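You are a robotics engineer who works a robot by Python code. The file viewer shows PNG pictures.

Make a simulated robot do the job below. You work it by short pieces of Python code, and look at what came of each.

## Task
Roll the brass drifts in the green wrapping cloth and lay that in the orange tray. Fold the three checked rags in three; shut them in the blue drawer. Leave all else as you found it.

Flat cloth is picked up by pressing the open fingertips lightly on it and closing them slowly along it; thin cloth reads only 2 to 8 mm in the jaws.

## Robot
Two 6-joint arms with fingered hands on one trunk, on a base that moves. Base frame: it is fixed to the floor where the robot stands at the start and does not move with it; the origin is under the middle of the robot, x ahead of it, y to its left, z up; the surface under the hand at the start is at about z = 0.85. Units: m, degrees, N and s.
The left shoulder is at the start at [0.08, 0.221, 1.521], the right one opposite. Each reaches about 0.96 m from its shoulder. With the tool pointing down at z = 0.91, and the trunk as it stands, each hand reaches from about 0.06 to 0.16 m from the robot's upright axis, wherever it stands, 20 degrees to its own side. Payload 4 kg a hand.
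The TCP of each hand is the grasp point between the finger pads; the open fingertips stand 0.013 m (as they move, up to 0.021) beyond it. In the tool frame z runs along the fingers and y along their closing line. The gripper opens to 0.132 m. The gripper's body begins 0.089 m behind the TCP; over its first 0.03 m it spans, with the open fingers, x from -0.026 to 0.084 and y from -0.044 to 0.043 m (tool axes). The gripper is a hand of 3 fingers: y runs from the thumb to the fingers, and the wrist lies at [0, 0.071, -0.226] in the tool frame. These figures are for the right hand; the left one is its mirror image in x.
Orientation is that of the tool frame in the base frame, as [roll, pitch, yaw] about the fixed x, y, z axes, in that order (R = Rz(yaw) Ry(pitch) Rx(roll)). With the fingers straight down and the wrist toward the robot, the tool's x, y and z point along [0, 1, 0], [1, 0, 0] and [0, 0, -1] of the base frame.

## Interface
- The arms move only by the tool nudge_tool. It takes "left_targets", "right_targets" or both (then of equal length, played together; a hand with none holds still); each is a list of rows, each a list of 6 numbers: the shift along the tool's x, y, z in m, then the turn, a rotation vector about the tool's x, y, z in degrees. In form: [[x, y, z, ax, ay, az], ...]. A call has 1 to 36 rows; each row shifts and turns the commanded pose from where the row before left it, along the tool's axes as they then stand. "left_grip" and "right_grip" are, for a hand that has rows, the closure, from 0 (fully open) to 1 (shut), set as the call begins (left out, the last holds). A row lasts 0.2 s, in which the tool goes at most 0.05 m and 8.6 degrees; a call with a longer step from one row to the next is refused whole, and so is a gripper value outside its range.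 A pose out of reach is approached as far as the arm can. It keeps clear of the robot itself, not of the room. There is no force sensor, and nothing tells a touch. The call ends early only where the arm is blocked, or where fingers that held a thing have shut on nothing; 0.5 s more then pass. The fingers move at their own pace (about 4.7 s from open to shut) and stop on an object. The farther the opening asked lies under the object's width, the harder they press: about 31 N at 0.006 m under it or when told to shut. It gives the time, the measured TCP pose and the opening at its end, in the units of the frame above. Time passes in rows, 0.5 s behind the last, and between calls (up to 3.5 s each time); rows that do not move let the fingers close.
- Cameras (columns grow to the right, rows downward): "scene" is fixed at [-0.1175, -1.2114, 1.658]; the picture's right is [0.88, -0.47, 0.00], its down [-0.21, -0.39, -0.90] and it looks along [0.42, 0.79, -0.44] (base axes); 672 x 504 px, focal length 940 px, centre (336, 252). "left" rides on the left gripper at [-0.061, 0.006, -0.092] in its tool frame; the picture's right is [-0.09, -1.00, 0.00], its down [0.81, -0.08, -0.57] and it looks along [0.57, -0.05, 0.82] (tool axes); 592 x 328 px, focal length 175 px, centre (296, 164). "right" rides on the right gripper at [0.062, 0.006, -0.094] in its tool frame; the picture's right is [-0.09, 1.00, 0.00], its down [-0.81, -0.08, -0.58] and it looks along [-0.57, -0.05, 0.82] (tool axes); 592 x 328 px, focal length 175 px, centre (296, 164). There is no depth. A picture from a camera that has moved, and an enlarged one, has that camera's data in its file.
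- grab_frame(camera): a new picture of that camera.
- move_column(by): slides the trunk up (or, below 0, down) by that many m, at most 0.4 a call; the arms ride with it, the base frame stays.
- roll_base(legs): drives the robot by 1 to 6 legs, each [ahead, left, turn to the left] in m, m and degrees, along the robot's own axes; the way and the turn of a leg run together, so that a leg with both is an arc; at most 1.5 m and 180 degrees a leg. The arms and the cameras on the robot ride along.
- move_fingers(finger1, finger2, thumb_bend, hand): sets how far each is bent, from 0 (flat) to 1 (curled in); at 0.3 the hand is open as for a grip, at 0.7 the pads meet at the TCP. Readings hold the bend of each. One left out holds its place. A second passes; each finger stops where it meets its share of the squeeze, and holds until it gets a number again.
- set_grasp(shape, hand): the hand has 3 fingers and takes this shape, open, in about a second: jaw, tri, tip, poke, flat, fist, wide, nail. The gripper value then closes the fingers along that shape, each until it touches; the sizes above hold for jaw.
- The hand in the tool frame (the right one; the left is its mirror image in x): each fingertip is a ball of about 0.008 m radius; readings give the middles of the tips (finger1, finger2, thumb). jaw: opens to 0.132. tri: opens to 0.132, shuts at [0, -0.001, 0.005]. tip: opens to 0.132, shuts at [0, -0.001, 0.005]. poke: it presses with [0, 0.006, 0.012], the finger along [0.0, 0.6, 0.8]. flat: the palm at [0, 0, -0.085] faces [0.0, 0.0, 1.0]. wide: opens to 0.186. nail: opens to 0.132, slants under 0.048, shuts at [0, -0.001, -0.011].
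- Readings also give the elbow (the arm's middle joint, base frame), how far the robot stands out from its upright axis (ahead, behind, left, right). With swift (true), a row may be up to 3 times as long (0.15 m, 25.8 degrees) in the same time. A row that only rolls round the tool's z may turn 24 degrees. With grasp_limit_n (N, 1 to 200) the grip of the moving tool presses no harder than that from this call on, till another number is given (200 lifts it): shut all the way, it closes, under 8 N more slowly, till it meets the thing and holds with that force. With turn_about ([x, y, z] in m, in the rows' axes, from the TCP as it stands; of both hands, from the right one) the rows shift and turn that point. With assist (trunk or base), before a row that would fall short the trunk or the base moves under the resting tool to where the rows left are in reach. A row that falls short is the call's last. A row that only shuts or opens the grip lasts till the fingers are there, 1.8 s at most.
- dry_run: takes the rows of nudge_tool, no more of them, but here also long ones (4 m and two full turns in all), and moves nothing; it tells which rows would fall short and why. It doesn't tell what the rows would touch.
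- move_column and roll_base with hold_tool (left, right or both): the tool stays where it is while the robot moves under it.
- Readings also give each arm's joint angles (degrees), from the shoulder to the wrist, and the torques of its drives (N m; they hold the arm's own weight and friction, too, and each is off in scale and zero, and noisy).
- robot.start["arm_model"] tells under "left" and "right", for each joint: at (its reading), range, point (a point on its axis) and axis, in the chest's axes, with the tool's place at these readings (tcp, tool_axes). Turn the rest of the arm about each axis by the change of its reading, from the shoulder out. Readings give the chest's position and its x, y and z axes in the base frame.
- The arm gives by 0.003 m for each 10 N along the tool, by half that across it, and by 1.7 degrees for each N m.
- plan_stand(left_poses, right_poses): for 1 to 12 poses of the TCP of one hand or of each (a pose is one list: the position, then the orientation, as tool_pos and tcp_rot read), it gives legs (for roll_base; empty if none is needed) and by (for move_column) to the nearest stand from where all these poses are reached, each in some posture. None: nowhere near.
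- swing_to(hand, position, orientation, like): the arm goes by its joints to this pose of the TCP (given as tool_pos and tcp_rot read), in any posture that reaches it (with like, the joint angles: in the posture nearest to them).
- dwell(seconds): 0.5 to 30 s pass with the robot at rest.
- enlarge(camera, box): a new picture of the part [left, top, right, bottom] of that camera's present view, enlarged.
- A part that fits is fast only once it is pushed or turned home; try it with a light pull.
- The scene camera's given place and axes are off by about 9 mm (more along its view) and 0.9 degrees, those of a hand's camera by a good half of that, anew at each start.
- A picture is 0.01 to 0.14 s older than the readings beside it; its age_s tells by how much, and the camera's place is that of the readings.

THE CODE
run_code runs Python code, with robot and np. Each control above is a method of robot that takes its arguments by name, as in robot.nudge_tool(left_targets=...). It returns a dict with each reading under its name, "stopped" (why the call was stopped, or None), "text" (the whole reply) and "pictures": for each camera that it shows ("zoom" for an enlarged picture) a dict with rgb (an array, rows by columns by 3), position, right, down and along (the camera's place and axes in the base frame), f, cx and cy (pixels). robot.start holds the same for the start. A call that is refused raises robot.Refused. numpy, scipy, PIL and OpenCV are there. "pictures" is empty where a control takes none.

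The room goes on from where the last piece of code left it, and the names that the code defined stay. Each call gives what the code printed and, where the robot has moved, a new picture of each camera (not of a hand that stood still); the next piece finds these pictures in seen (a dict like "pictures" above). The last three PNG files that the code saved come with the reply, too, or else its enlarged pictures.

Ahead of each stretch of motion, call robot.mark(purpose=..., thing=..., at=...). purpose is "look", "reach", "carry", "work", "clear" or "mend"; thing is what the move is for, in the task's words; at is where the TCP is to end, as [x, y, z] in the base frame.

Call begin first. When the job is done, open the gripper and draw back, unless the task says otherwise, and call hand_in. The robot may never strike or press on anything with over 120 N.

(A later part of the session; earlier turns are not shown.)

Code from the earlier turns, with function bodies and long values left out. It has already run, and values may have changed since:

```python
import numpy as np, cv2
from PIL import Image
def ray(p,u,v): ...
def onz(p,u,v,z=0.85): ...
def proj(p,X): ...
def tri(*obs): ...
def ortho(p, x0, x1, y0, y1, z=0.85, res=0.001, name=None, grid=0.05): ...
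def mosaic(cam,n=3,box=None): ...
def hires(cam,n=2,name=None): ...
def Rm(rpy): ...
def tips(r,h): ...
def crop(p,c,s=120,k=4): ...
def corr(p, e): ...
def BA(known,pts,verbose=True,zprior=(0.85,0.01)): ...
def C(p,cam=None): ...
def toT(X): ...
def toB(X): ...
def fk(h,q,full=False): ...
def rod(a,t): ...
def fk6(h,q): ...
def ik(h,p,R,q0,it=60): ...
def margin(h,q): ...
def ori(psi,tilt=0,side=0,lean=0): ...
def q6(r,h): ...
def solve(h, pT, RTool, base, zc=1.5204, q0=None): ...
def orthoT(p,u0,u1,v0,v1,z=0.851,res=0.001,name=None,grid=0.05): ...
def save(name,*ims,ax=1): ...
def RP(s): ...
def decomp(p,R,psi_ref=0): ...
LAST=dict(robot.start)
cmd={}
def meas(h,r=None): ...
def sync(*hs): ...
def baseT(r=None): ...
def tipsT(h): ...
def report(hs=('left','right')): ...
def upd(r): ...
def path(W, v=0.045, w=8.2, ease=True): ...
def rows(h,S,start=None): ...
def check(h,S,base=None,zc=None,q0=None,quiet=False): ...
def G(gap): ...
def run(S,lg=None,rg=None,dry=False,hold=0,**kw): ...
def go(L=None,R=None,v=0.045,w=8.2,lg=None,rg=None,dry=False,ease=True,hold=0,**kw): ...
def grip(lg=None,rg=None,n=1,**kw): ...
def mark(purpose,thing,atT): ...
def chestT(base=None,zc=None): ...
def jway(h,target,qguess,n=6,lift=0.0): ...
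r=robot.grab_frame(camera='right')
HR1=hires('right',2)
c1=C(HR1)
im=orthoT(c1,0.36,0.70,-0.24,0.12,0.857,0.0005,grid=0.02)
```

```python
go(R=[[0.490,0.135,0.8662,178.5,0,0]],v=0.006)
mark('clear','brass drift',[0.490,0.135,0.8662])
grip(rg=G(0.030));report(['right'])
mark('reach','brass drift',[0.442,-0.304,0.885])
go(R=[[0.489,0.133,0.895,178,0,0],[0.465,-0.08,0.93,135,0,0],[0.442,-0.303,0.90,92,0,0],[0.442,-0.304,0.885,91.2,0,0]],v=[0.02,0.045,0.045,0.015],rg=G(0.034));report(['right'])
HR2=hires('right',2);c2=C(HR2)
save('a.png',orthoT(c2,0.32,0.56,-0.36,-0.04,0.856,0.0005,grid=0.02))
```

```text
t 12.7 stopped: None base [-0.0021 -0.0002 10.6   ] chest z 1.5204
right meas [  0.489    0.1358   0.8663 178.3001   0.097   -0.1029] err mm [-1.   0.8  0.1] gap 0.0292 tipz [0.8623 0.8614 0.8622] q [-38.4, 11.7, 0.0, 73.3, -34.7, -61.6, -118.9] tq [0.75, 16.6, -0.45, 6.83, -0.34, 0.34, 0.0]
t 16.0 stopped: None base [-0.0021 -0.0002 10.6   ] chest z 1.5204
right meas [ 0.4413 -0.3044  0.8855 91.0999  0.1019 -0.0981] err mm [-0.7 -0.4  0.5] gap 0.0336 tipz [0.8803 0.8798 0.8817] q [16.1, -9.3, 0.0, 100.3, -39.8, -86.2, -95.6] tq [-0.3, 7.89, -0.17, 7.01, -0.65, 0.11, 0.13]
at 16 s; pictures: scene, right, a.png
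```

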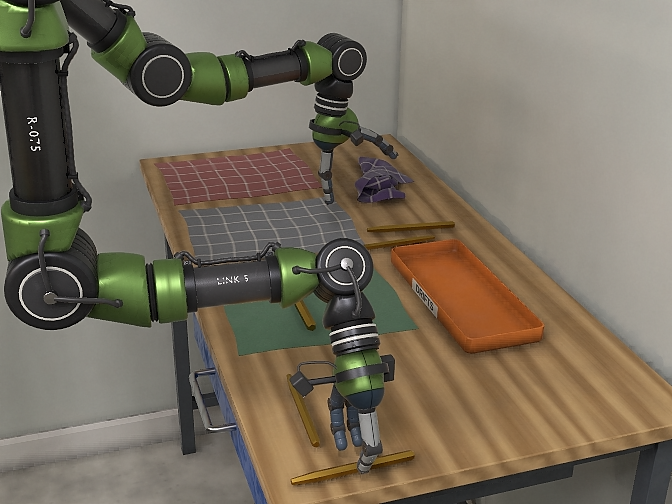

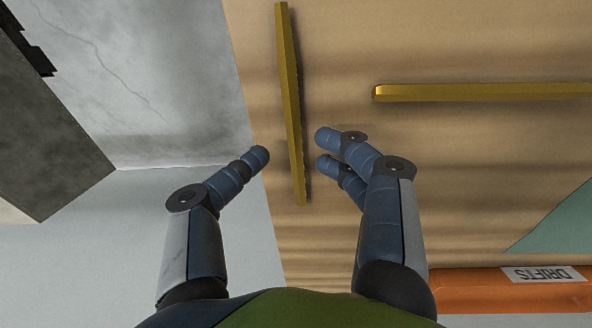

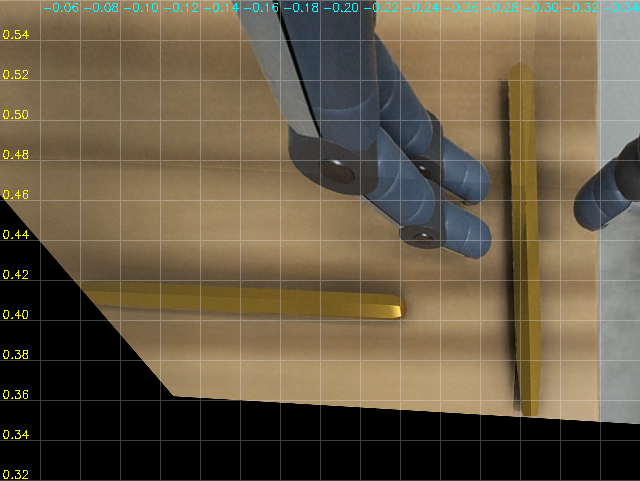

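```python
go(R=[[0.442,-0.3025,0.863,91.5,0,0]],v=0.012)
grip(rg=1.0);report(['right'])
assert 0.007<LAST['right_finger_gap']<0.016
mark('carry','brass drift',[0.456,0.142,0.866])
go(R=[[0.442,-0.302,0.89,92,0,0],[0.45,-0.08,0.925,135,0,0],[0.456,0.138,0.90,178,0,0],[0.456,0.141,0.882,178.6,0,0]],v=[0.012,0.04,0.04,0.014]);report(['right'])
HR3=hires('right',2);c3=C(HR3)
save('a.png',orthoT(c3,0.33,0.68,-0.02,0.30,0.858,0.0005,grid=0.02))
```

```text
t 18.6 stopped: None base [-0.0021 -0.0002 10.6   ] chest z 1.5204
right meas [ 0.4419 -0.302   0.8642 91.5999  0.1028 -0.0972] err mm [-0.1  0.5  1.2] gap 0.0102 tipz [0.8596 0.8599 0.8623] q [15.7, -8.9, 0.0, 96.3, -40.1, -83.5, -93.4] tq [1.66, 6.95, 0.29, 6.22, -0.29, 0.02, 0.07]
t 22.3 stopped: None base [-0.0021 -0.0002 10.6   ] chest z 1.5204
right meas [  0.455    0.1421   0.8823 178.6999   0.1022   0.0977] err mm [-1.   1.1  0.3] gap 0.0101 tipz [0.8777 0.878  0.8804] q [-42.3, 8.4, 0.0, 80.3, -34.7, -66.5, -118.1] tq [0.31, 16.4, -0.35, 7.43, -0.54, 0.14, 0.02]
at 22 s; pictures: scene, right, a.png
```

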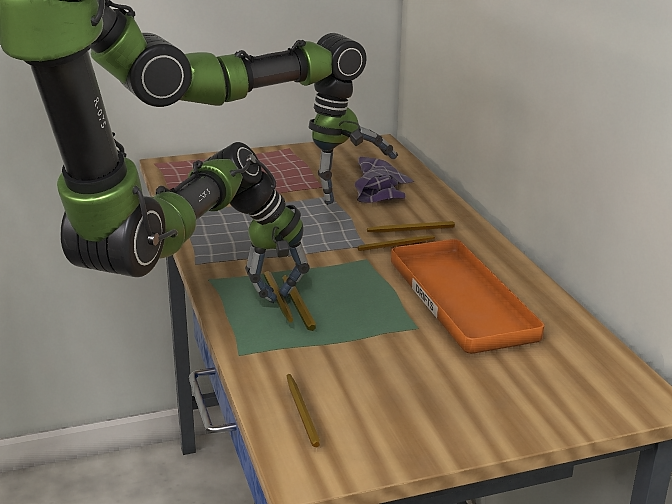

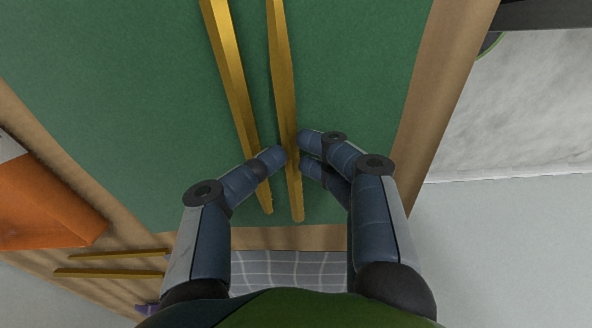

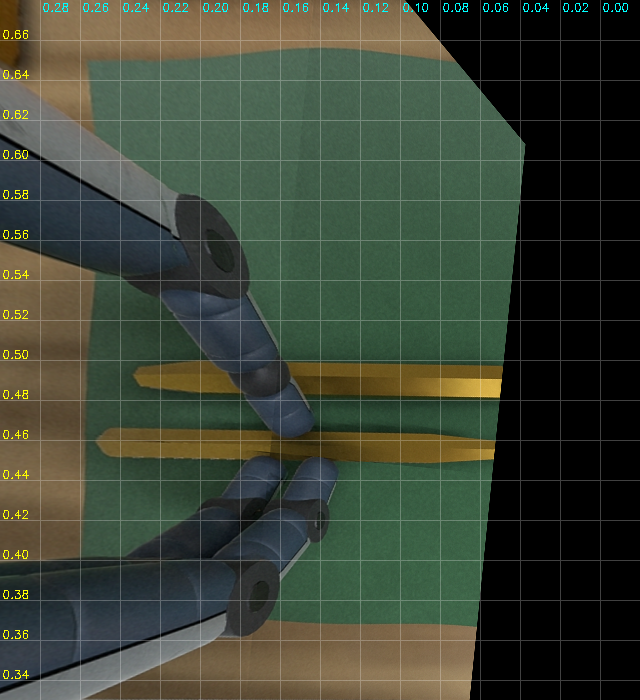

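```python
go(R=[[0.457,0.140,0.8662,178.6,0,0]],v=0.008)
mark('clear','brass drift',[0.456,0.140,0.895])
grip(rg=G(0.018));report(['right'])
mark('reach','brass drift',[0.410,-0.159,0.885])
go(R=[[0.4555,0.140,0.892,178.6,0,0]],v=0.014,ease=False)
WP=[[0.435,0.0,0.915,177,0,0],[0.410,-0.157,0.895,176.8,0,0],[0.410,-0.159,0.885,176.8,0,0]]
S=path({'right':WP});check('right',S['right'])
go(R=WP,rg=G(0.032),v=[0.045,0.045,0.015]);report(['right'])
HR4=hires('right',2);c4=C(HR4)
save('a.png',orthoT(c4,0.33,0.56,-0.27,0.28,0.856,0.0005,grid=0.02))
```

```text
t 24.6 stopped: None base [-0.0021 -0.0002 10.6   ] chest z 1.5204
right meas [  0.4562   0.1405   0.8671 178.6998   0.2022   0.0954] err mm [-0.8  0.5  0.9] gap 0.0174 tipz [0.8618 0.8626 0.8639] q [-42.0, 8.7, 0.0, 77.3, -35.4, -64.2, -116.6] tq [1.39, 15.69, -0.82, 7.4, -0.46, 0.23, 0.02]
right n 9 margins [46, 46, 43, 40, 35, 30, 23, 14, 12] qend [  -1.  -23.  111.  -13.  -50. -160.] max dq [8. 5. 7. 5. 4. 9.] elbow/wrist max u,v [ 0.17 -0.14  0.39  0.12]
t 27.8 stopped: None base [-0.0021 -0.0002 10.6   ] chest z 1.5204
right meas [  0.4094  -0.159    0.8854 176.7002  -0.1939   0.1113] err mm [-0.6  0.   0.4] gap 0.0311 tipz [0.8808 0.8799 0.882 ] q [-1.6, -23.9, 0.0, 111.8, -12.8, -49.8, -159.6] tq [0.27, 1.71, -0.05, 6.7, -0.2, 0.41, 0.09]
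at 28 s; pictures: scene, right, a.png
```

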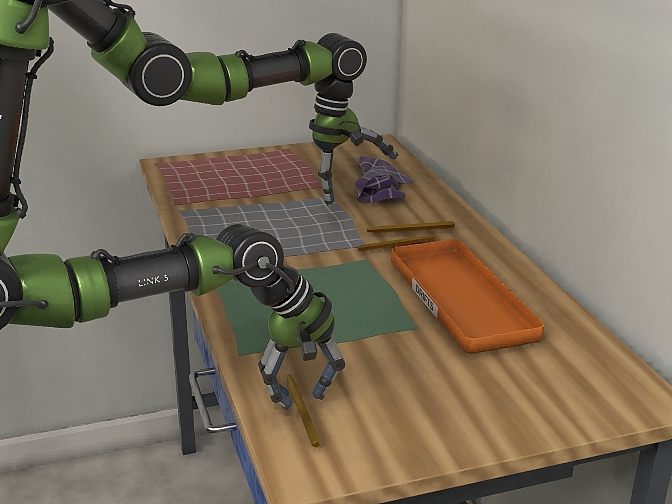

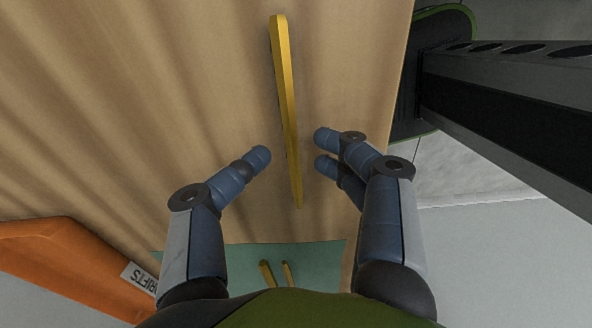

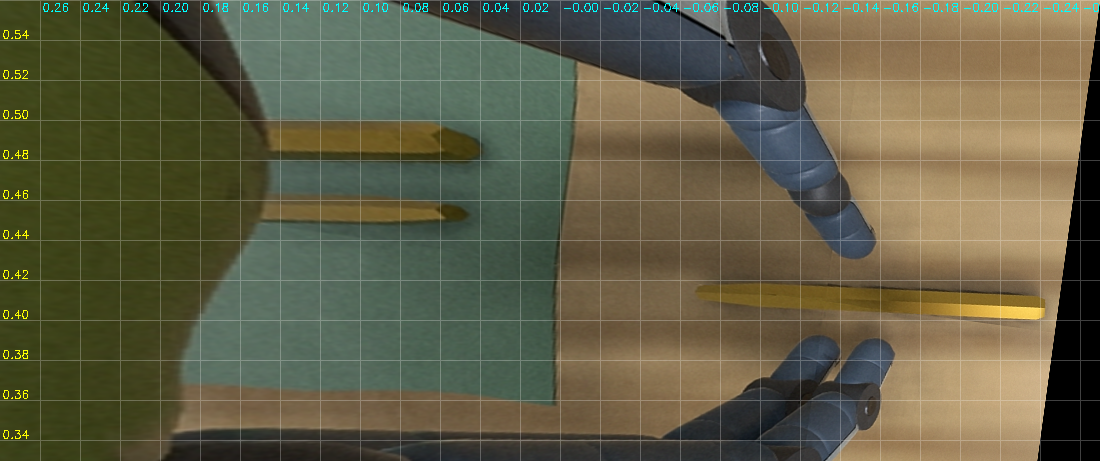

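```python
go(R=[[0.410,-0.158,0.8622,177,0,0]],v=0.012)
grip(rg=1.0);report(['right'])
assert 0.006<LAST['right_finger_gap']<0.016
mark('carry','brass drift',[0.470,0.137,0.877])
go(R=[[0.411,-0.156,0.885,177,0,0],[0.44,-0.01,0.92,178,0,0],[0.470,0.134,0.90,178.6,0,0],[0.470,0.137,0.882,178.6,0,0]],v=[0.01,0.04,0.04,0.012]);report(['right'])
```

```text
t 30.9 stopped: None base [-0.0021 -0.0002 10.6   ] chest z 1.5204
right meas [  0.4102  -0.1574   0.8643 177.2003   0.2948  -0.1145] err mm [0.2 0.6 2.1] gap 0.0086 tipz [0.8593 0.8596 0.8615] q [-2.1, -23.4, 0.0, 107.8, -13.9, -45.9, -158.4] tq [-0.03, 1.43, -0.49, 5.91, -0.11, 0.23, 0.03]
t 34.0 stopped: None base [-0.0021 -0.0002 10.6   ] chest z 1.5204
right meas [  0.4692   0.1377   0.8822 178.5997  -0.2048  -0.1951] err mm [-0.8  0.7  0.2] gap 0.0074 tipz [0.8776 0.8774 0.8793] q [-40.4, 9.5, 0.0, 78.9, -33.9, -65.6, -119.8] tq [-0.2, 18.65, -1.14, 8.06, -0.44, 0.35, 0.07]
at 34 s; pictures: scene, right
```

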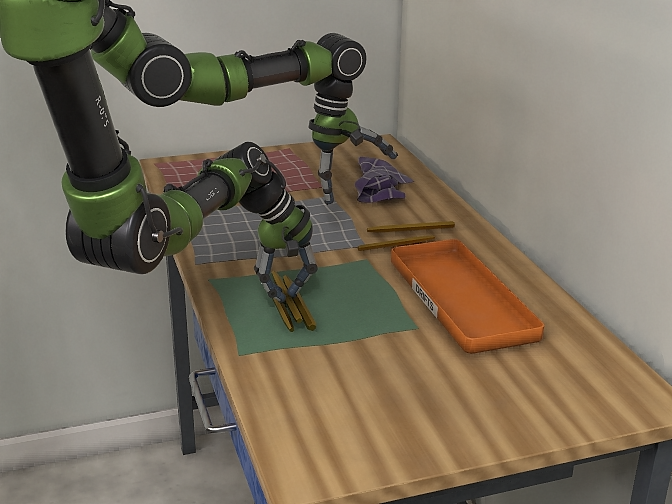

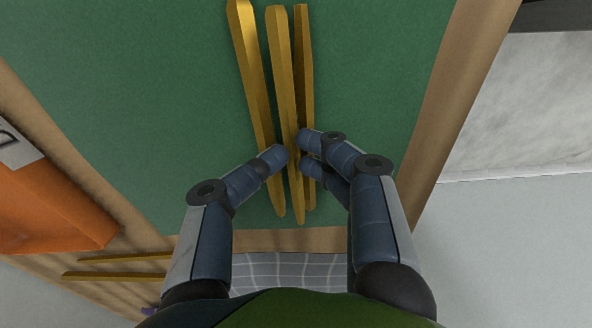

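```python
go(R=[[0.4705,0.137,0.8755,178.6,0,0]],v=0.006)
mark('clear','brass drift',[0.4705,0.137,0.8755])
grip(rg=G(0.022));report(['right'])
def tst(h,s,base,zc,qg):
    c,Rb=chestT(np.array(base),zc);q,ok=ik(h,Rb.T@(np.array(s[:3])-c),Rb.T@RP(s),np.radians(qg),it=100)
    return (round(margin(h,q)) if ok else -99),np.degrees(q).round().astype(int).tolist()
for base in ([0.10,0.138,0],[0.13,0.138,0]):
  for zc in (1.52,1.47):
    print(base,zc)
    for n,h,s,qg in [('D','left',[0.738,0.303,0.863,-90,0,0],[0,30,50,-40,-90,-70]),('E','left',[0.797,0.36,0.863,-99,0,0],[0,30,50,-40,-90,-70]),
        ('plc','left',[0.47,0.138,0.88,-181.5,0,0],[-30,0,80,-30,-60,-120]),('near','left',[0.385,0.24,0.863,-181.5,0,0],[-30,-20,100,-30,-60,-120]),
        ('far','left',[0.64,0.235,0.863,-181.5,0,0],[-10,10,80,-20,-60,-150]),('tray','right',[0.77,0.075,0.87,180,0,0],[-10,20,60,-20,-60,-150])]:
        print('  ',n,tst(h,s,base,zc,qg))
```

```text
t 35.7 stopped: None base [-0.0021 -0.0002 10.6   ] chest z 1.5205
right meas [  0.47     0.1381   0.8773 178.5998  -0.2024  -0.0951] err mm [-0.5  1.1  1.8] gap 0.0229 tipz [0.8721 0.8724 0.8739] q [-40.3, 9.7, 0.0, 77.7, -34.2, -64.7, -119.2] tq [0.36, 14.95, -0.21, 5.42, -0.13, -0.06, 0.08]
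[0.1, 0.138, 0] 1.52
   D (28, [-13, 39, 30, -39, -82, -67])
   E (-99, [-6, 53, 4, -45, -63, -70])
   plc (43, [-45, -11, 101, -30, -63, -129])
   near (35, [-41, -30, 112, -31, -54, -128])
   far (13, [-18, 5, 82, -14, -49, -159])
   tray (19, [-17, 30, 46, -17, -39, -153])
[0.1, 0.138, 0] 1.47
   D (23, [-13, 33, 49, -39, -92, -75])
   E (24, [-6, 45, 26, -42, -75, -80])
   plc (37, [-45, -11, 110, -28, -70, -133])
   near (26, [-41, -32, 121, -28, -60, -132])
   far (11, [-18, 4, 91, -12, -57, -161])
   tray (15, [-17, 27, 60, -14, -49, -157])
[0.13, 0.138, 0] 1.52
   D (27, [-13, 29, 46, -39, -88, -71])
   E (19, [-7, 43, 21, -43, -69, -75])
   plc (43, [-49, -14, 104, -32, -65, -125])
   near (33, [-49, -33, 114, -34, -56, -119])
   far (15, [-19, 0, 87, -14, -50, -157])
   tray (18, [-18, 23, 57, -17, -43, -154])
[0.13, 0.138, 0] 1.47
   D (19, [-13, 26, 60, -39, -96, -77])
   E (34, [-7, 35, 46, -40, -81, -86])
   plc (35, [-49, -14, 112, -30, -72, -129])
   near (24, [-49, -35, 123, -32, -63, -124])
   far (13, [-19, -1, 96, -13, -58, -159])
   tray (15, [-18, 21, 68, -14, -52, -157])
at 36 s; pictures: scene, right
```

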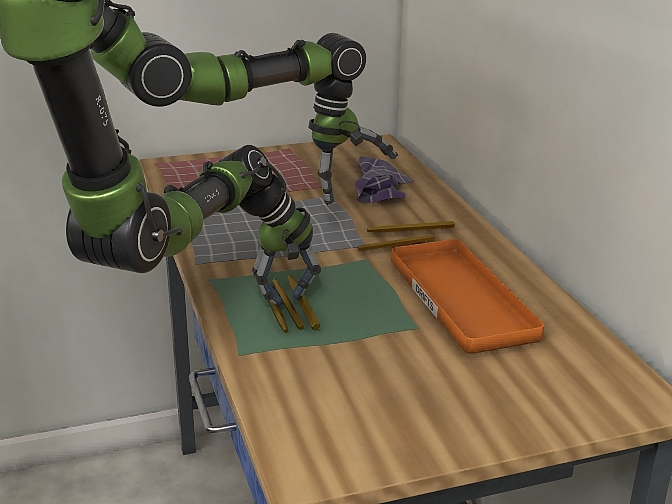

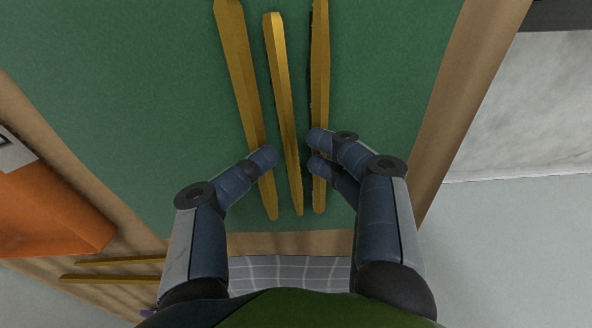

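```python
def preimage(s,bnew,bold=None):
    bold=baseT() if bold is None else bold
    Ra=rod([0,0,1],np.radians(bold[2]-bnew[2]));s=np.array(s,float).copy()
    s[:3]=Ra@(s[:3]-[bnew[0],bnew[1],0])+[bold[0],bold[1],0];s[3]+=bold[2]-bnew[2]
    s[4:6]=(Ra@[s[4],s[5],0])[:2]
    return s
def leg(bnew,bold=None):
    # arc leg: way and turn run together
    bold=baseT() if bold is None else bold
    d=rod([0,0,1],-np.radians(bold[2]))@[bnew[0]-bold[0],bnew[1]-bold[1],0];th=np.radians(bnew[2]-bold[2])
    if abs(th)>1e-4:
        V=np.array([[np.sin(th),-(1-np.cos(th))],[1-np.cos(th),np.sin(th)]])/th;d=np.linalg.solve(V,d[:2])
    return [float(d[0]),float(d[1]),float(np.degrees(th))]
B1=np.array([0.13,0.138,0.])
Lp=preimage([0.735,0.303,0.945,-90,0,0],B1);print(Lp,leg(B1))
WL=[cmd['left']+(Lp-cmd['left'])*0.12,(cmd['left']+Lp)/2+[0,0,0,0,5,0],Lp]
WR=[[0.470,0.137,0.90,178.6,0,0],[0.445,0.08,0.93,178,0,0],[0.40,-0.01,0.935,176,0,0]]
S=path({'left':WL,'right':WR})
for h in S: check(h,S[h])
run(S,dry=True)
```

```text
[  0.5622   0.2733   0.945  -79.4      0.       0.    ] [0.1445068311131712, 0.12557198729230254, -10.600000000000001]
left n 13 margins [9, 8, 7, 6, 7, 7, 8, 9, 10, 11, 13, 14, 14] qend [ -13.   25.   67.  -39. -101.  -81.] max dq [1. 2. 2. 5. 2. 7.] elbow/wrist max u,v [0.29 0.28 0.63 0.33]
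right n 13 margins [49, 47, 46, 44, 43, 43, 42, 42, 42, 40, 37, 35, 34] qend [ -32.  -14.  113.  -29.  -71. -131.] max dq [1. 3. 4. 1. 2. 2.] elbow/wrist max u,v [ 0.19 -0.12  0.4   0.14]
every row is in reach
left fingertips at the last pose, as now bent (base frame): [[0.589, 0.092, 0.941], [0.613, 0.092, 0.941], [0.601, 0.241, 0.942]]
right fingertips at the last pose, as now bent (base frame): [[0.369, -0.089, 0.93], [0.376, -0.066, 0.93], [0.41, -0.088, 0.931]]
at 36 s; pictures: scene
```

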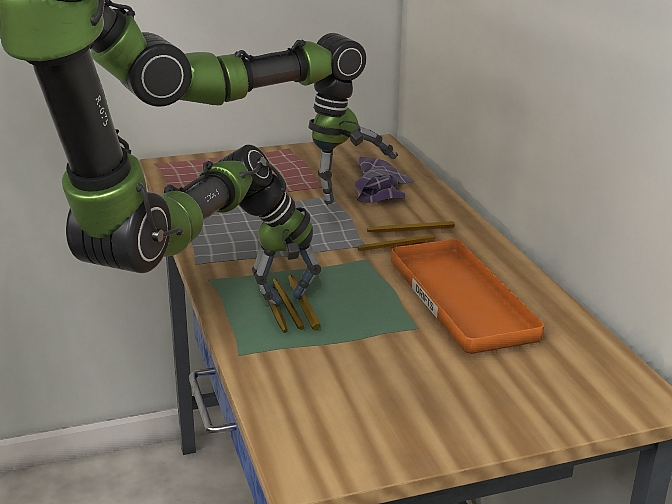

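```python
mark('reach','brass drift',[0.735,0.303,0.945])
run(S,lg=G(0.030));report()
r=upd(robot.roll_base(legs=[leg(B1)],hold_tool='right'));sync();report();print(r['text'][:300]);print(r['stands out'])
HL5=hires('left',2);c5=C(HL5)
save('a.png',orthoT(c5,0.60,0.96,0.18,0.70,0.856,0.0005,grid=0.02))
```

```text
t 40.0 stopped: None base [-0.0021 -0.0002 10.6   ] chest z 1.5204
left meas [  0.5604   0.2731   0.9459 -79.4003   0.1535  -0.2765] err mm [-1.8 -0.2  0.9] gap 0.0294 tipz [0.9409 0.9411 0.9418] q [-13.5, 24.4, 0.0, 68.3, -39.3, -100.6, -81.1] tq [0.24, 17.06, 0.3, 7.9, -0.39, -0.06, -0.07]
right meas [  0.3993  -0.0101   0.9355 176.0999   0.1066   0.093 ] err mm [-0.7 -0.1  0.5] gap 0.0211 tipz [0.9301 0.9301 0.9311] q [-33.0, -14.7, 0.0, 113.3, -30.0, -71.4, -129.7] tq [0.81, 7.55, -0.12, 6.83, -0.43, 0.22, 0.06]
t 44.7 stopped: None base [ 0.1306  0.1338 -0.4   ] chest z 1.5204
left meas [  0.7327   0.3045   0.9463 -89.7002   0.101   -0.1995] err mm [0. 0. 0.] gap 0.0294 tipz [0.9413 0.9415 0.9422] q [-13.4, 24.6, 0.0, 68.1, -39.2, -100.5, -81.1] tq [0.98, 17.92, 0.04, 7.19, -0.38, 0.07, 0.02]
right meas [  0.3998  -0.0103   0.9356 175.9005  -0.178    0.3135] err mm [0. 0. 0.] gap 0.0211 tipz [0.9303 0.9303 0.9311] q [-33.8, -38.3, 0.0, 127.8, -27.2, -59.0, -134.1] tq [1.21, -3.26, -0.55, 7.18, -0.27, 0.39, 0.16]
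time: 44.7
left_tool_pos: [0.7759, 0.1659, 0.9463]
left_tcp_rot: [179.8, -0.1, -10.2]
left_finger_gap: 0.0294
left_shape: jaw
left_bend: [0.61, 0.61, 0.61]
left_fingertips: [[-0.0116, 0.0221, 0.0051], [0.0116, 0.0228, 0.0049], [-0.0003, -0.0244, 0.004]]
left_joint angles: [-13.4, 24.6, 0.0, 68.1, -3
[0.64, 0.29, 0.31, 0.41]
at 45 s; pictures: scene, right, left, a.png
```

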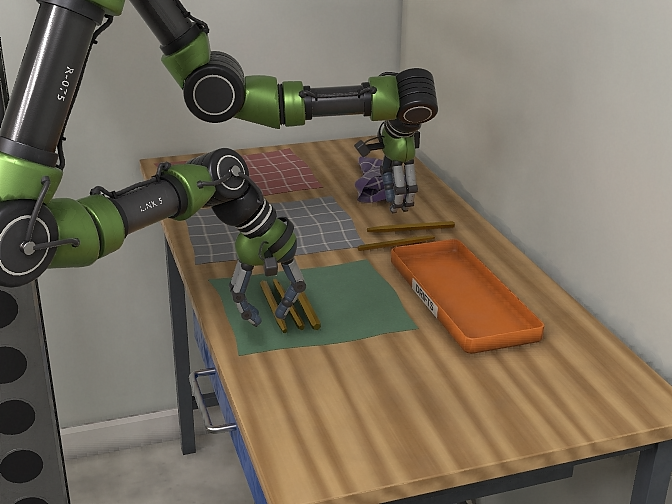

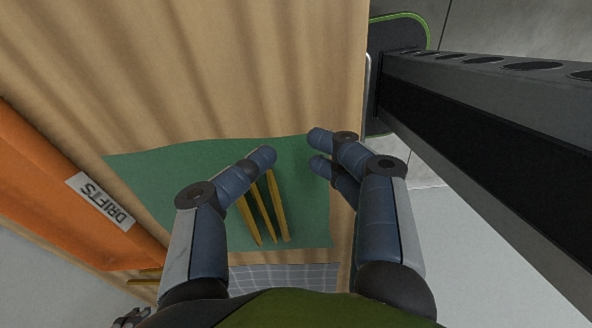

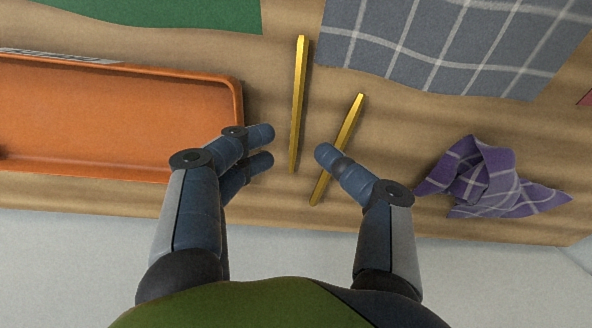

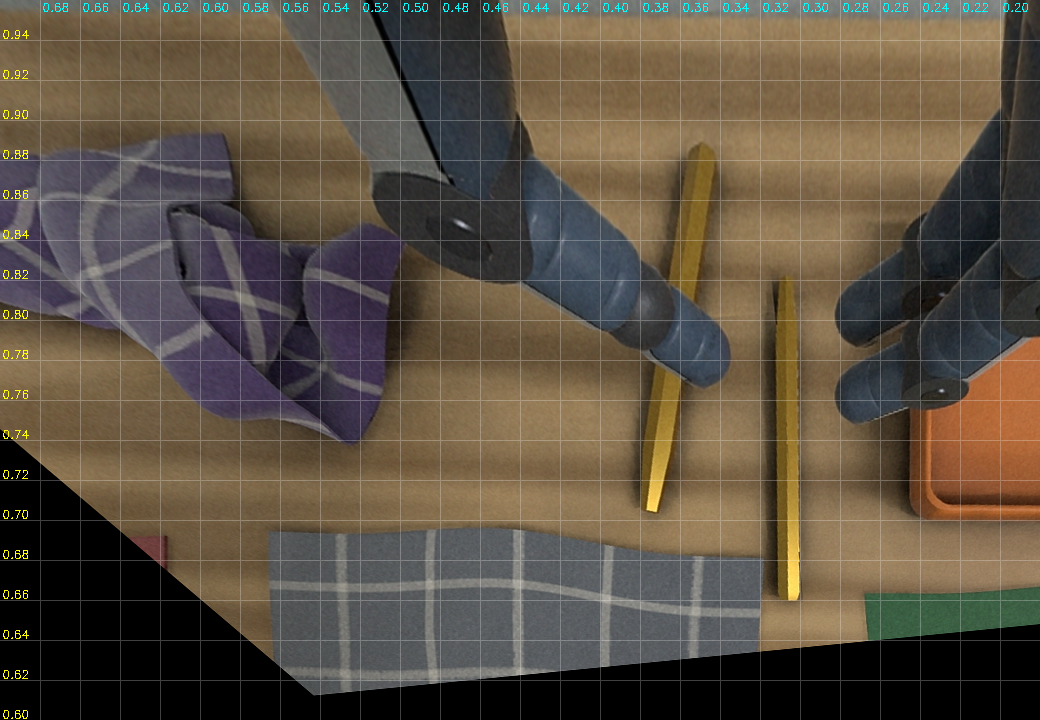

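```python
HS5=hires('scene',3);s5=C(HS5)
HR5=hires('right',2);r5=C(HR5)
save('a.png',orthoT(s5,0.33,0.56,-0.02,0.30,0.857,0.0005,grid=0.02),orthoT(r5,0.33,0.56,-0.02,0.30,0.857,0.0005,grid=0.02))
save('purple0.png',orthoT(c5,0.70,0.96,0.46,0.80,0.86,0.0005,grid=0.02))
go(L=[[0.738,0.3055,0.90,-89.8,0,0],[0.738,0.3055,0.8632,-89.8,0,0]],v=[0.025,0.013],lg=G(0.023));report(['left'])
grip(lg=1.0,grasp_limit_n=20);report(['left'])
```

```text
t 46.3 stopped: None base [ 0.1306  0.1338 -0.4   ] chest z 1.5205
left meas [  0.7384   0.3051   0.8645 -89.7002   0.101   -0.1995] err mm [ 0.4 -0.4  1.3] gap 0.0217 tipz [0.8591 0.8599 0.8601] q [-13.3, 29.4, 0.0, 46.2, -38.6, -87.2, -70.5] tq [0.48, 17.82, 0.24, 6.16, -0.25, 0.13, 0.05]
t 47.9 stopped: None base [ 0.1306  0.1338 -0.4   ] chest z 1.5205
left meas [  0.738    0.3052   0.864  -89.7002   0.101   -0.1995] err mm [ 0.  -0.3  0.8] gap 0.008 tipz [0.8582 0.859  0.8609] q [-13.2, 29.3, 0.0, 46.3, -38.5, -87.1, -70.5] tq [0.51, 17.34, 0.1, 5.67, -0.27, -0.05, -0.03]
at 48 s; pictures: scene, left, a.png, purple0.png
```

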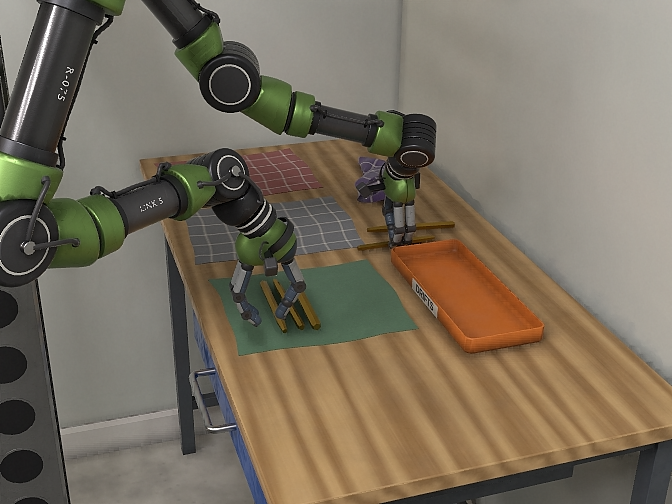

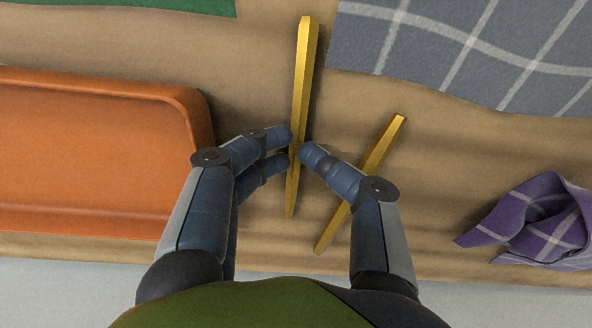

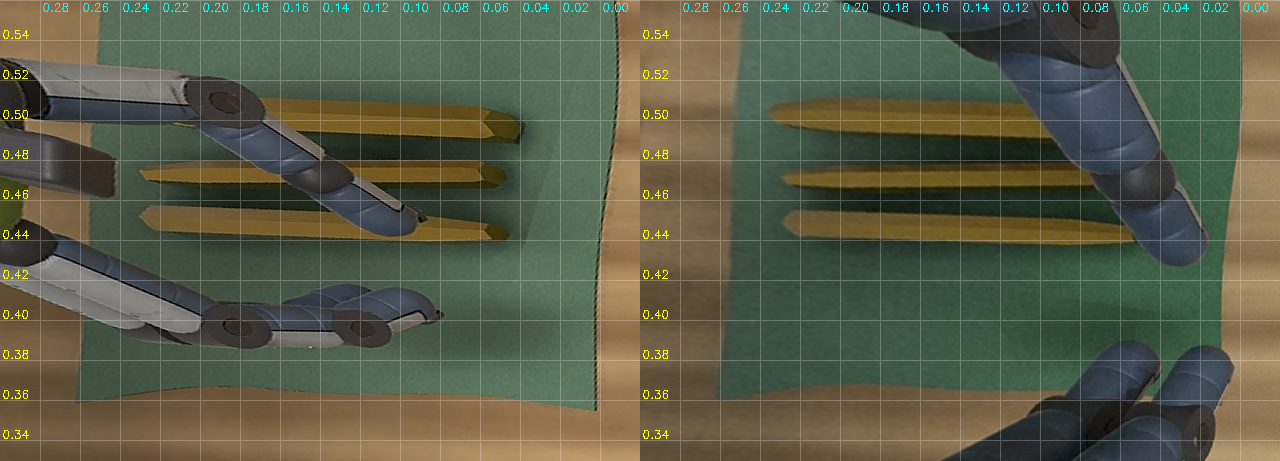

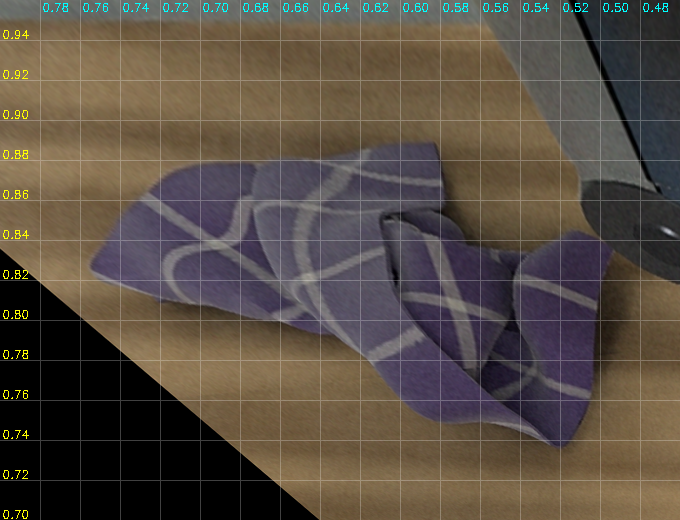

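```python
WP=[[0.737,0.305,0.89,-90,0,0],[0.70,0.29,0.925,-100,0,0],[0.56,0.20,0.93,-150,0,0],[0.461,0.143,0.90,-181,0,0],[0.4595,0.142,0.884,-181.3,0,0]]
S=path({'left':WP},v=[0.011,0.03,0.04,0.04,0.012]);check('left',S['left'])
t=robot.dry_run(left_targets=rows('left',S['left']).tolist())['text'];print(t)
if 'fall short' not in t:
    mark('carry','brass drift',[0.4595,0.142,0.877])
    run(S);report(['left'])
    HL6=hires('left',2);c6=C(HL6)
    save('a.png',orthoT(c6,0.33,0.56,-0.02,0.30,0.857,0.0005,grid=0.02),orthoT(c6,0.33,0.56,-0.02,0.30,0.875,0.0005,grid=0.02))
```

```text
left n 17 margins [26, 25, 23, 20, 19, 21, 24, 26, 29, 31, 34, 37, 38, 37, 37, 40, 41] qend [ -50.  -16.  106.  -32.  -65. -124.] max dq [ 5.  5. 11.  1.  4.  6.] elbow/wrist max u,v [0.42 0.41 0.74 0.24]
every row is in reach
left fingertips at the last pose, as now bent (base frame): [[0.471, 0.07, 0.879], [0.466, 0.047, 0.879], [0.49, 0.054, 0.881]]
STOPPED stopped in row 6 (left hand): the held thing left the tool; the commanded pose is now the measured one time: 49.5
left_tool_pos: [0.7321, 0.1544, 0.9254]
left_tcp_rot: [179.9, -0.1, -23.5]
left_finger_gap: 0.0
left_shape: jaw
left_bend: [0.72, 0.72, 0.7]
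left_fingertips: [[-0.0123, 0.0018, 0.0049], [0.0122, 0.0032, 0.0048], [0.0005, -0.0035, 0.0041]]
left_joint angles: [-17.1, 15.9, 0.0, 77.3, -39.9, -94.9, -89.0]
left_joint torques: [0.96, 15.29, 0.17, 7.34, -0.34, -0.02, -0.06]
left_elbow: [0.397
t 49.5 stopped: stopped in row 6 (left hand): the held thing left the tool; the commanded pose is now the measured one base [ 0.1306  0.1338 -0.4   ] chest z 1.5204
left meas [   0.6917    0.2852    0.9254 -103.0001    0.0749   -0.1199] err mm [0. 0. 0.] gap 0.0 tipz [0.9205 0.9206 0.9213] q [-17.1, 15.9, 0.0, 77.3, -39.9, -94.9, -89.0] tq [0.96, 15.29, 0.17, 7.34, -0.34, -0.02, -0.06]
at 50 s; pictures: scene, left, a.png
```

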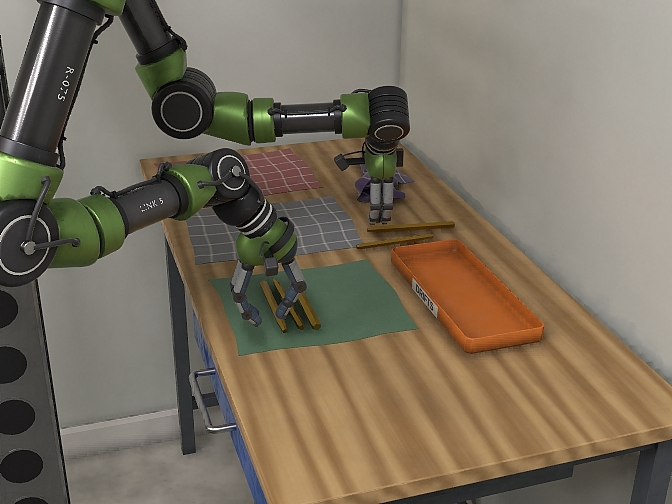

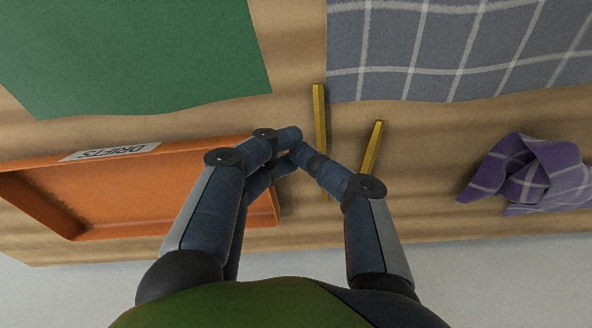

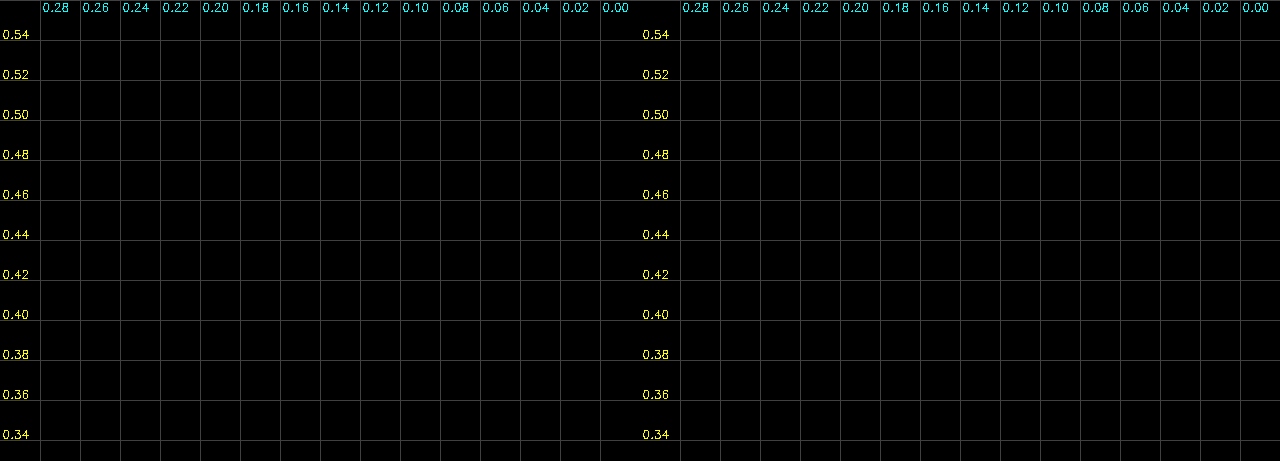

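```python
HS6=hires('scene',3);s6=C(HS6)
save('a.png',orthoT(s6,0.62,0.92,0.22,0.44,0.855,0.0005,grid=0.02),orthoT(c6,0.62,0.92,0.22,0.44,0.855,0.0005,grid=0.02))
```

```text
at 50 s; pictures: a.png
```

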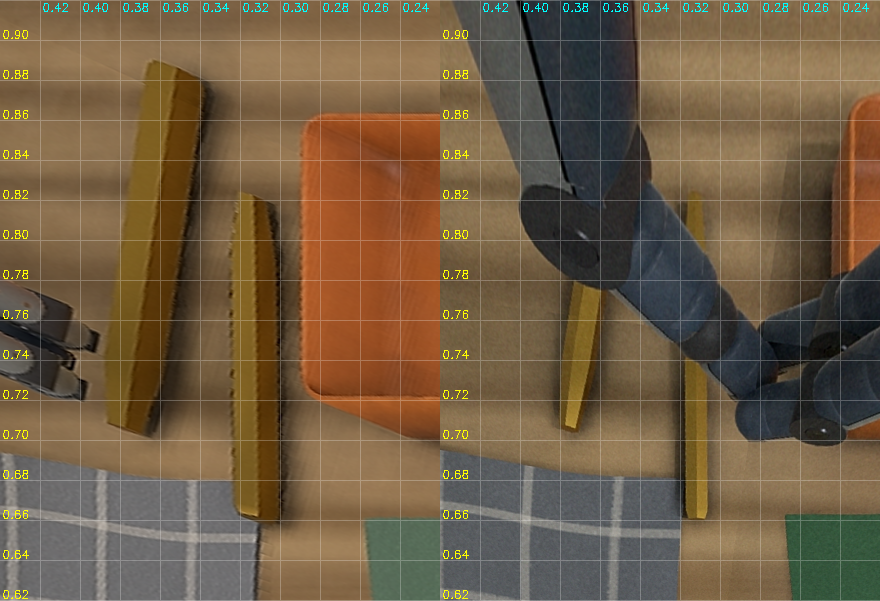

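```python
mark('mend','brass drift',[0.7395,0.312,0.872])
upd(robot.set_grasp(shape='nail',hand='left'));print(LAST['left_fingertips'],LAST['left_finger_gap'])
go(L=[[0.7395,0.312,0.90,-90,0,0]],v=0.012,w=3,lg=G(0.022));report(['left']);print(LAST['left_fingertips'],LAST['left_bend'])
```

```text
[[-0.0116, 0.0698, 0.007], [0.012, 0.071, 0.0069], [-0.0011, -0.071, 0.0061]] 0.131
t 52.6 stopped: None base [ 0.1306  0.1338 -0.4   ] chest z 1.5204
left meas [  0.7391   0.3122   0.9003 -90.1     -0.0003  -0.2   ] err mm [-0.4  0.2  0.3] gap 0.0277 tipz [0.9113 0.9116 0.9124] q [-12.5, 26.8, 0.0, 56.9, -38.7, -92.8, -76.5] tq [0.3, 17.45, 0.24, 7.64, -0.46, -0.02, -0.04]
[[-0.0119, 0.0215, -0.0109], [0.0119, 0.0205, -0.0112], [-0.0006, -0.0231, -0.0122]] [0.67, 0.67, 0.48]
at 53 s; pictures: scene, left
```

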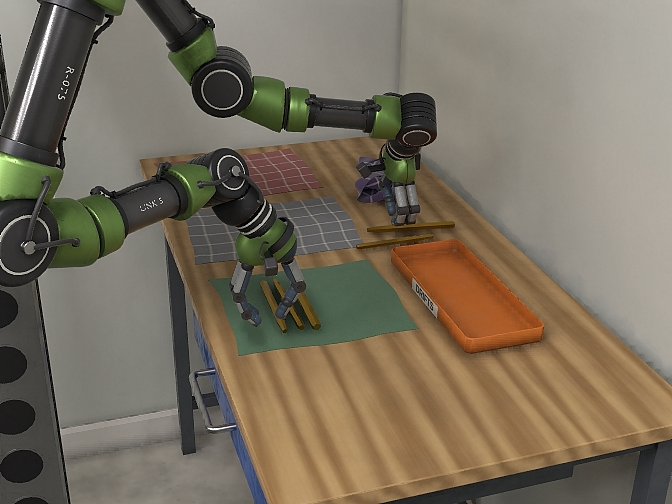

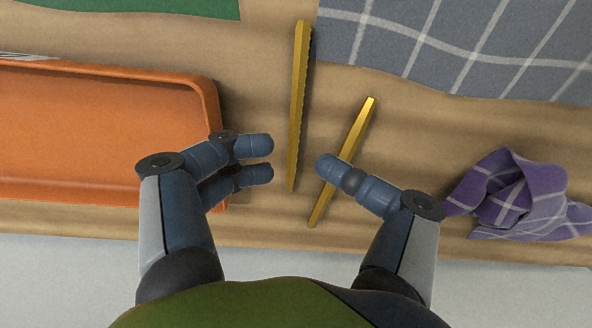

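```python
HL7=hires('left',2,'b.png');c7=C(HL7)
def intool(p,h,u,v,x):
    o,d=ray(p,u,v);R=Rm(LAST[h+'_tcp_rot']);o=R.T@(o-np.array(LAST[h+'_tool_pos']));d=R.T@d
    return o+d*(x-o[0])/d[0]
print('finger discs',intool(c7,'left',448,272,-0.021),intool(c7,'left',320,324,-0.023))
print('thumb discs',intool(c7,'left',706,362,-0.008),intool(c7,'left',846,406,-0.011))
z=robot.enlarge(camera='scene',box=[350,160,470,250])
```

```text
finger discs [-0.021   0.0403 -0.0218] [-0.023   0.0548 -0.0523]
thumb discs [-0.008  -0.032  -0.0367] [-0.011  -0.0601 -0.0529]
at 53 s; pictures: b.png
```

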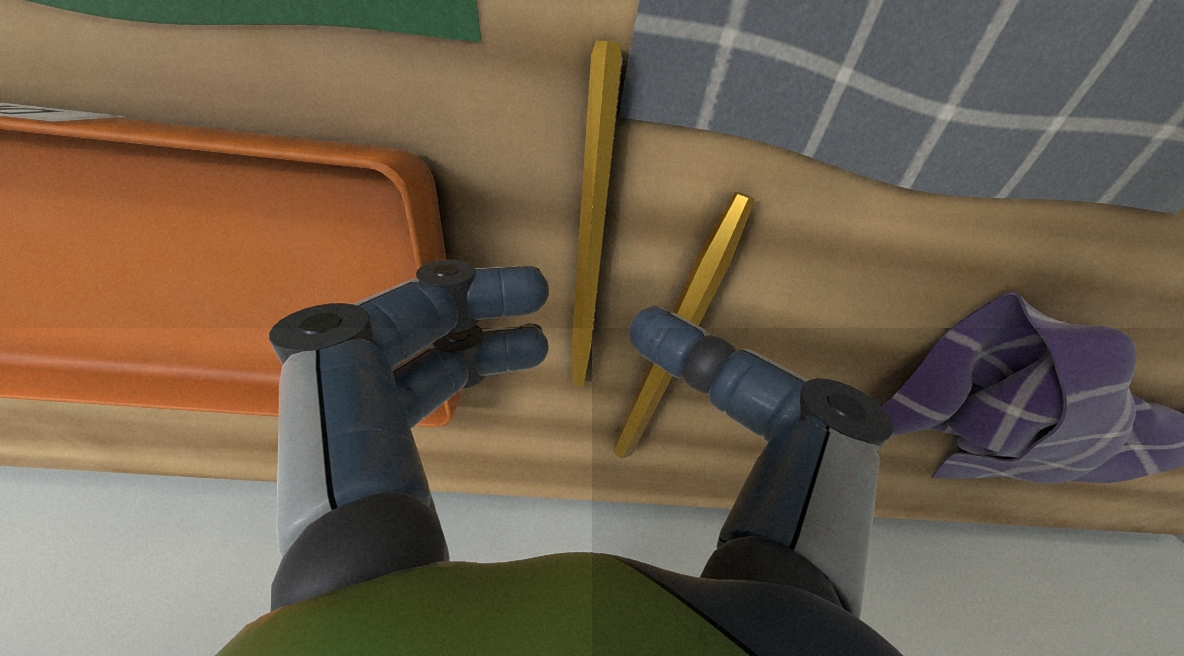

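```python
mark('mend','brass drift',[0.7395,0.3115,0.847])
go(L=[[0.7395,0.3115,0.862,-90,0,-1.5],[0.7395,0.3115,0.8465,-90,0,-1.5]],v=[0.018,0.007]);report(['left']);print(LAST['left_fingertips'])
grip(lg=1.0,grasp_limit_n=7);report(['left']);print(LAST['left_fingertips'])
```

```text
t 54.2 stopped: None base [ 0.1306  0.1338 -0.3   ] chest z 1.5205
left meas [  0.739    0.312    0.8483 -90.001    0.1     -1.2   ] err mm [-0.5  0.5  1.8] gap 0.0221 tipz [0.8593 0.8601 0.8603] q [-12.1, 30.7, 0.0, 41.4, -38.1, -83.2, -69.5] tq [0.35, 18.18, 0.1, 6.34, -0.16, 0.33, 0.06]
[[-0.0124, 0.0186, -0.0106], [0.0119, 0.0178, -0.0114], [0.0002, -0.02, -0.0124]]
t 55.6 stopped: None base [ 0.1306  0.1338 -0.4   ] chest z 1.5204
left meas [  0.7391   0.3116   0.8475 -90.1     -0.0023  -1.3   ] err mm [-0.4  0.1  1. ] gap 0.0088 tipz [0.8587 0.8589 0.8607] q [-12.2, 30.7, 0.0, 41.3, -38.1, -83.1, -69.5] tq [0.54, 17.21, 0.14, 6.84, -0.24, -0.08, -0.07]
[[-0.0119, 0.011, -0.011], [0.0116, 0.0113, -0.0111], [-0.0001, -0.0135, -0.0135]]
at 56 s; pictures: scene, left
```

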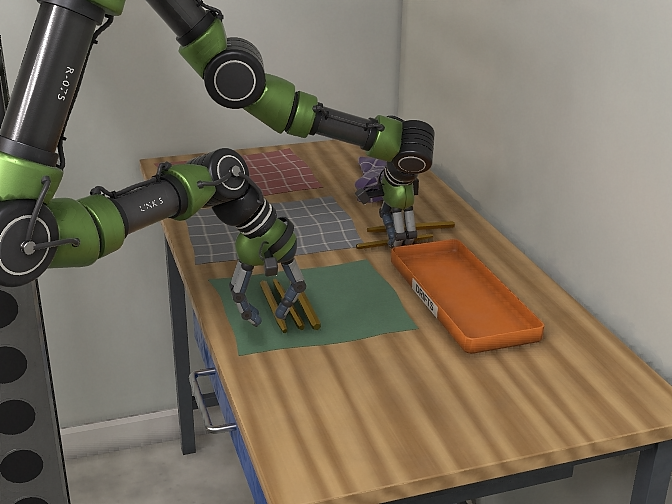

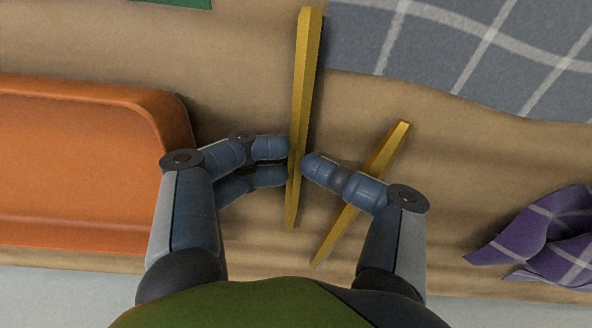

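```python
mark('carry','brass drift',[0.4595,0.142,0.861])
go(L=[[0.7395,0.3115,0.862,-90,0,-1.5]],v=0.006);report(['left']);print(LAST['left_fingertips'])
z=robot.enlarge(camera='scene',box=[345,190,457,274])
```

```text
STOPPED stopped in row 4 (left hand): the held thing left the tool; the commanded pose is now the measured one time: 57.2
left_tool_pos: [0.7834, 0.1715, 0.8623]
left_tcp_rot: [178.7, 0.0, -10.6]
left_finger_gap: 0.0
left_shape: nail
left_bend: [0.76, 0.76, 0.6]
left_fingertips: [[-0.0125, 0.0053, -0.0113], [0.013, 0.0053, -0.0109], [-0.0006, -0.0063, -0.0116]]
left_joint angles: [-12.2, 29.0, 0.0, 46.8, -37.8, -86.1, -71.8]
left_joint torques: [0.72, 18.6, 0.24, 6.71, -0.35, -0.05, -0.05]
left_elbow: [0.4
t 57.2 stopped: stopped in row 4 (left hand): the held thing left the tool; the commanded pose is now the measured one base [ 0.1306  0.1338 -0.4   ] chest z 1.5204
left meas [  0.739    0.3114   0.8623 -90.1     -0.0023  -1.3   ] err mm [0. 0. 0.] gap 0.0 tipz [0.8737 0.8733 0.8738] q [-12.2, 29.0, 0.0, 46.8, -37.8, -86.1, -71.8] tq [0.72, 18.6, 0.24, 6.71, -0.35, -0.05, -0.05]
[[-0.0125, 0.0053, -0.0113], [0.013, 0.0053, -0.0109], [-0.0006, -0.0063, -0.0116]]
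at 57 s; pictures: scene, left, 147_zoom.png
```

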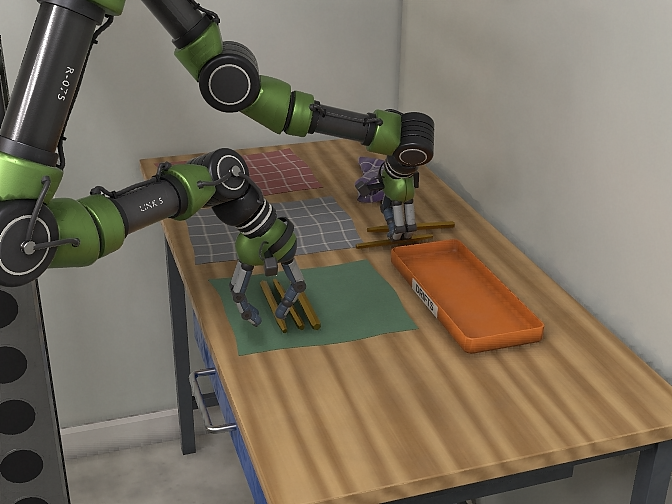

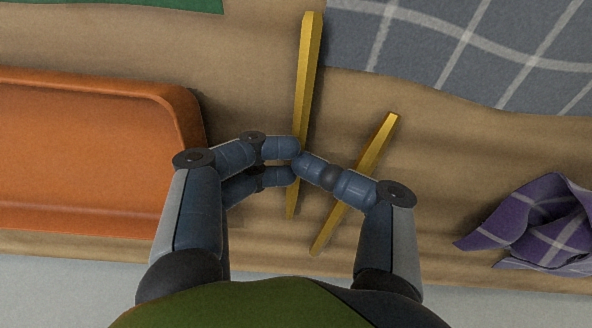

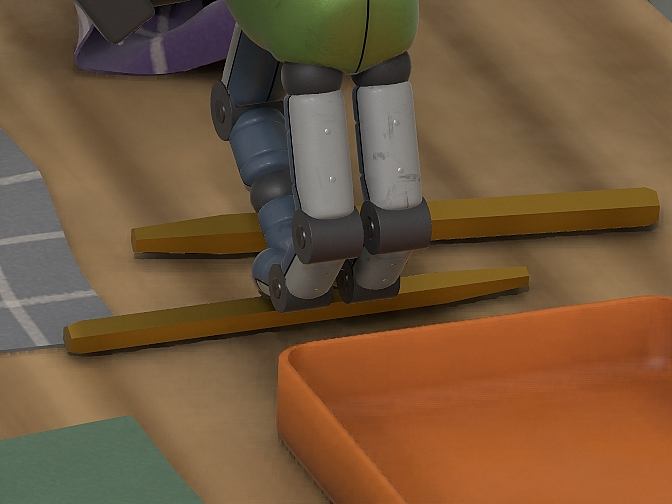

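```python
HL8=hires('left',2);c8=C(HL8)
save('a.png',orthoT(c8,0.62,0.92,0.22,0.44,0.855,0.0005,grid=0.02))
mark('mend','brass drift',[0.7395,0.3115,0.843])
grip(lg=G(0.022))
go(L=[[0.7395,0.3115,0.8425,-90,0,-1.5]],v=0.006);report(['left']);print(LAST['left_fingertips'])
z=robot.enlarge(camera='left',box=[220,110,370,200])
Image.fromarray(z['pictures']['zoom']['rgb']).save('b.png')
```

```text
t 59.6 stopped: None base [ 0.1306  0.1339 -0.3   ] chest z 1.5206
left meas [  0.7397   0.3124   0.8469 -90.0009   0.1     -1.    ] err mm [0.2 0.9 4.4] gap 0.0228 tipz [0.8584 0.8583 0.8609] q [-12.2, 31.5, 0.0, 39.6, -38.4, -82.5, -68.8] tq [-1.18, 14.74, 0.33, 4.64, 0.79, 0.84, 0.13]
[[-0.0121, 0.0191, -0.0112], [0.012, 0.0184, -0.0111], [0.0006, -0.0186, -0.0143]]
at 60 s; pictures: scene, left, a.png, b.png
```

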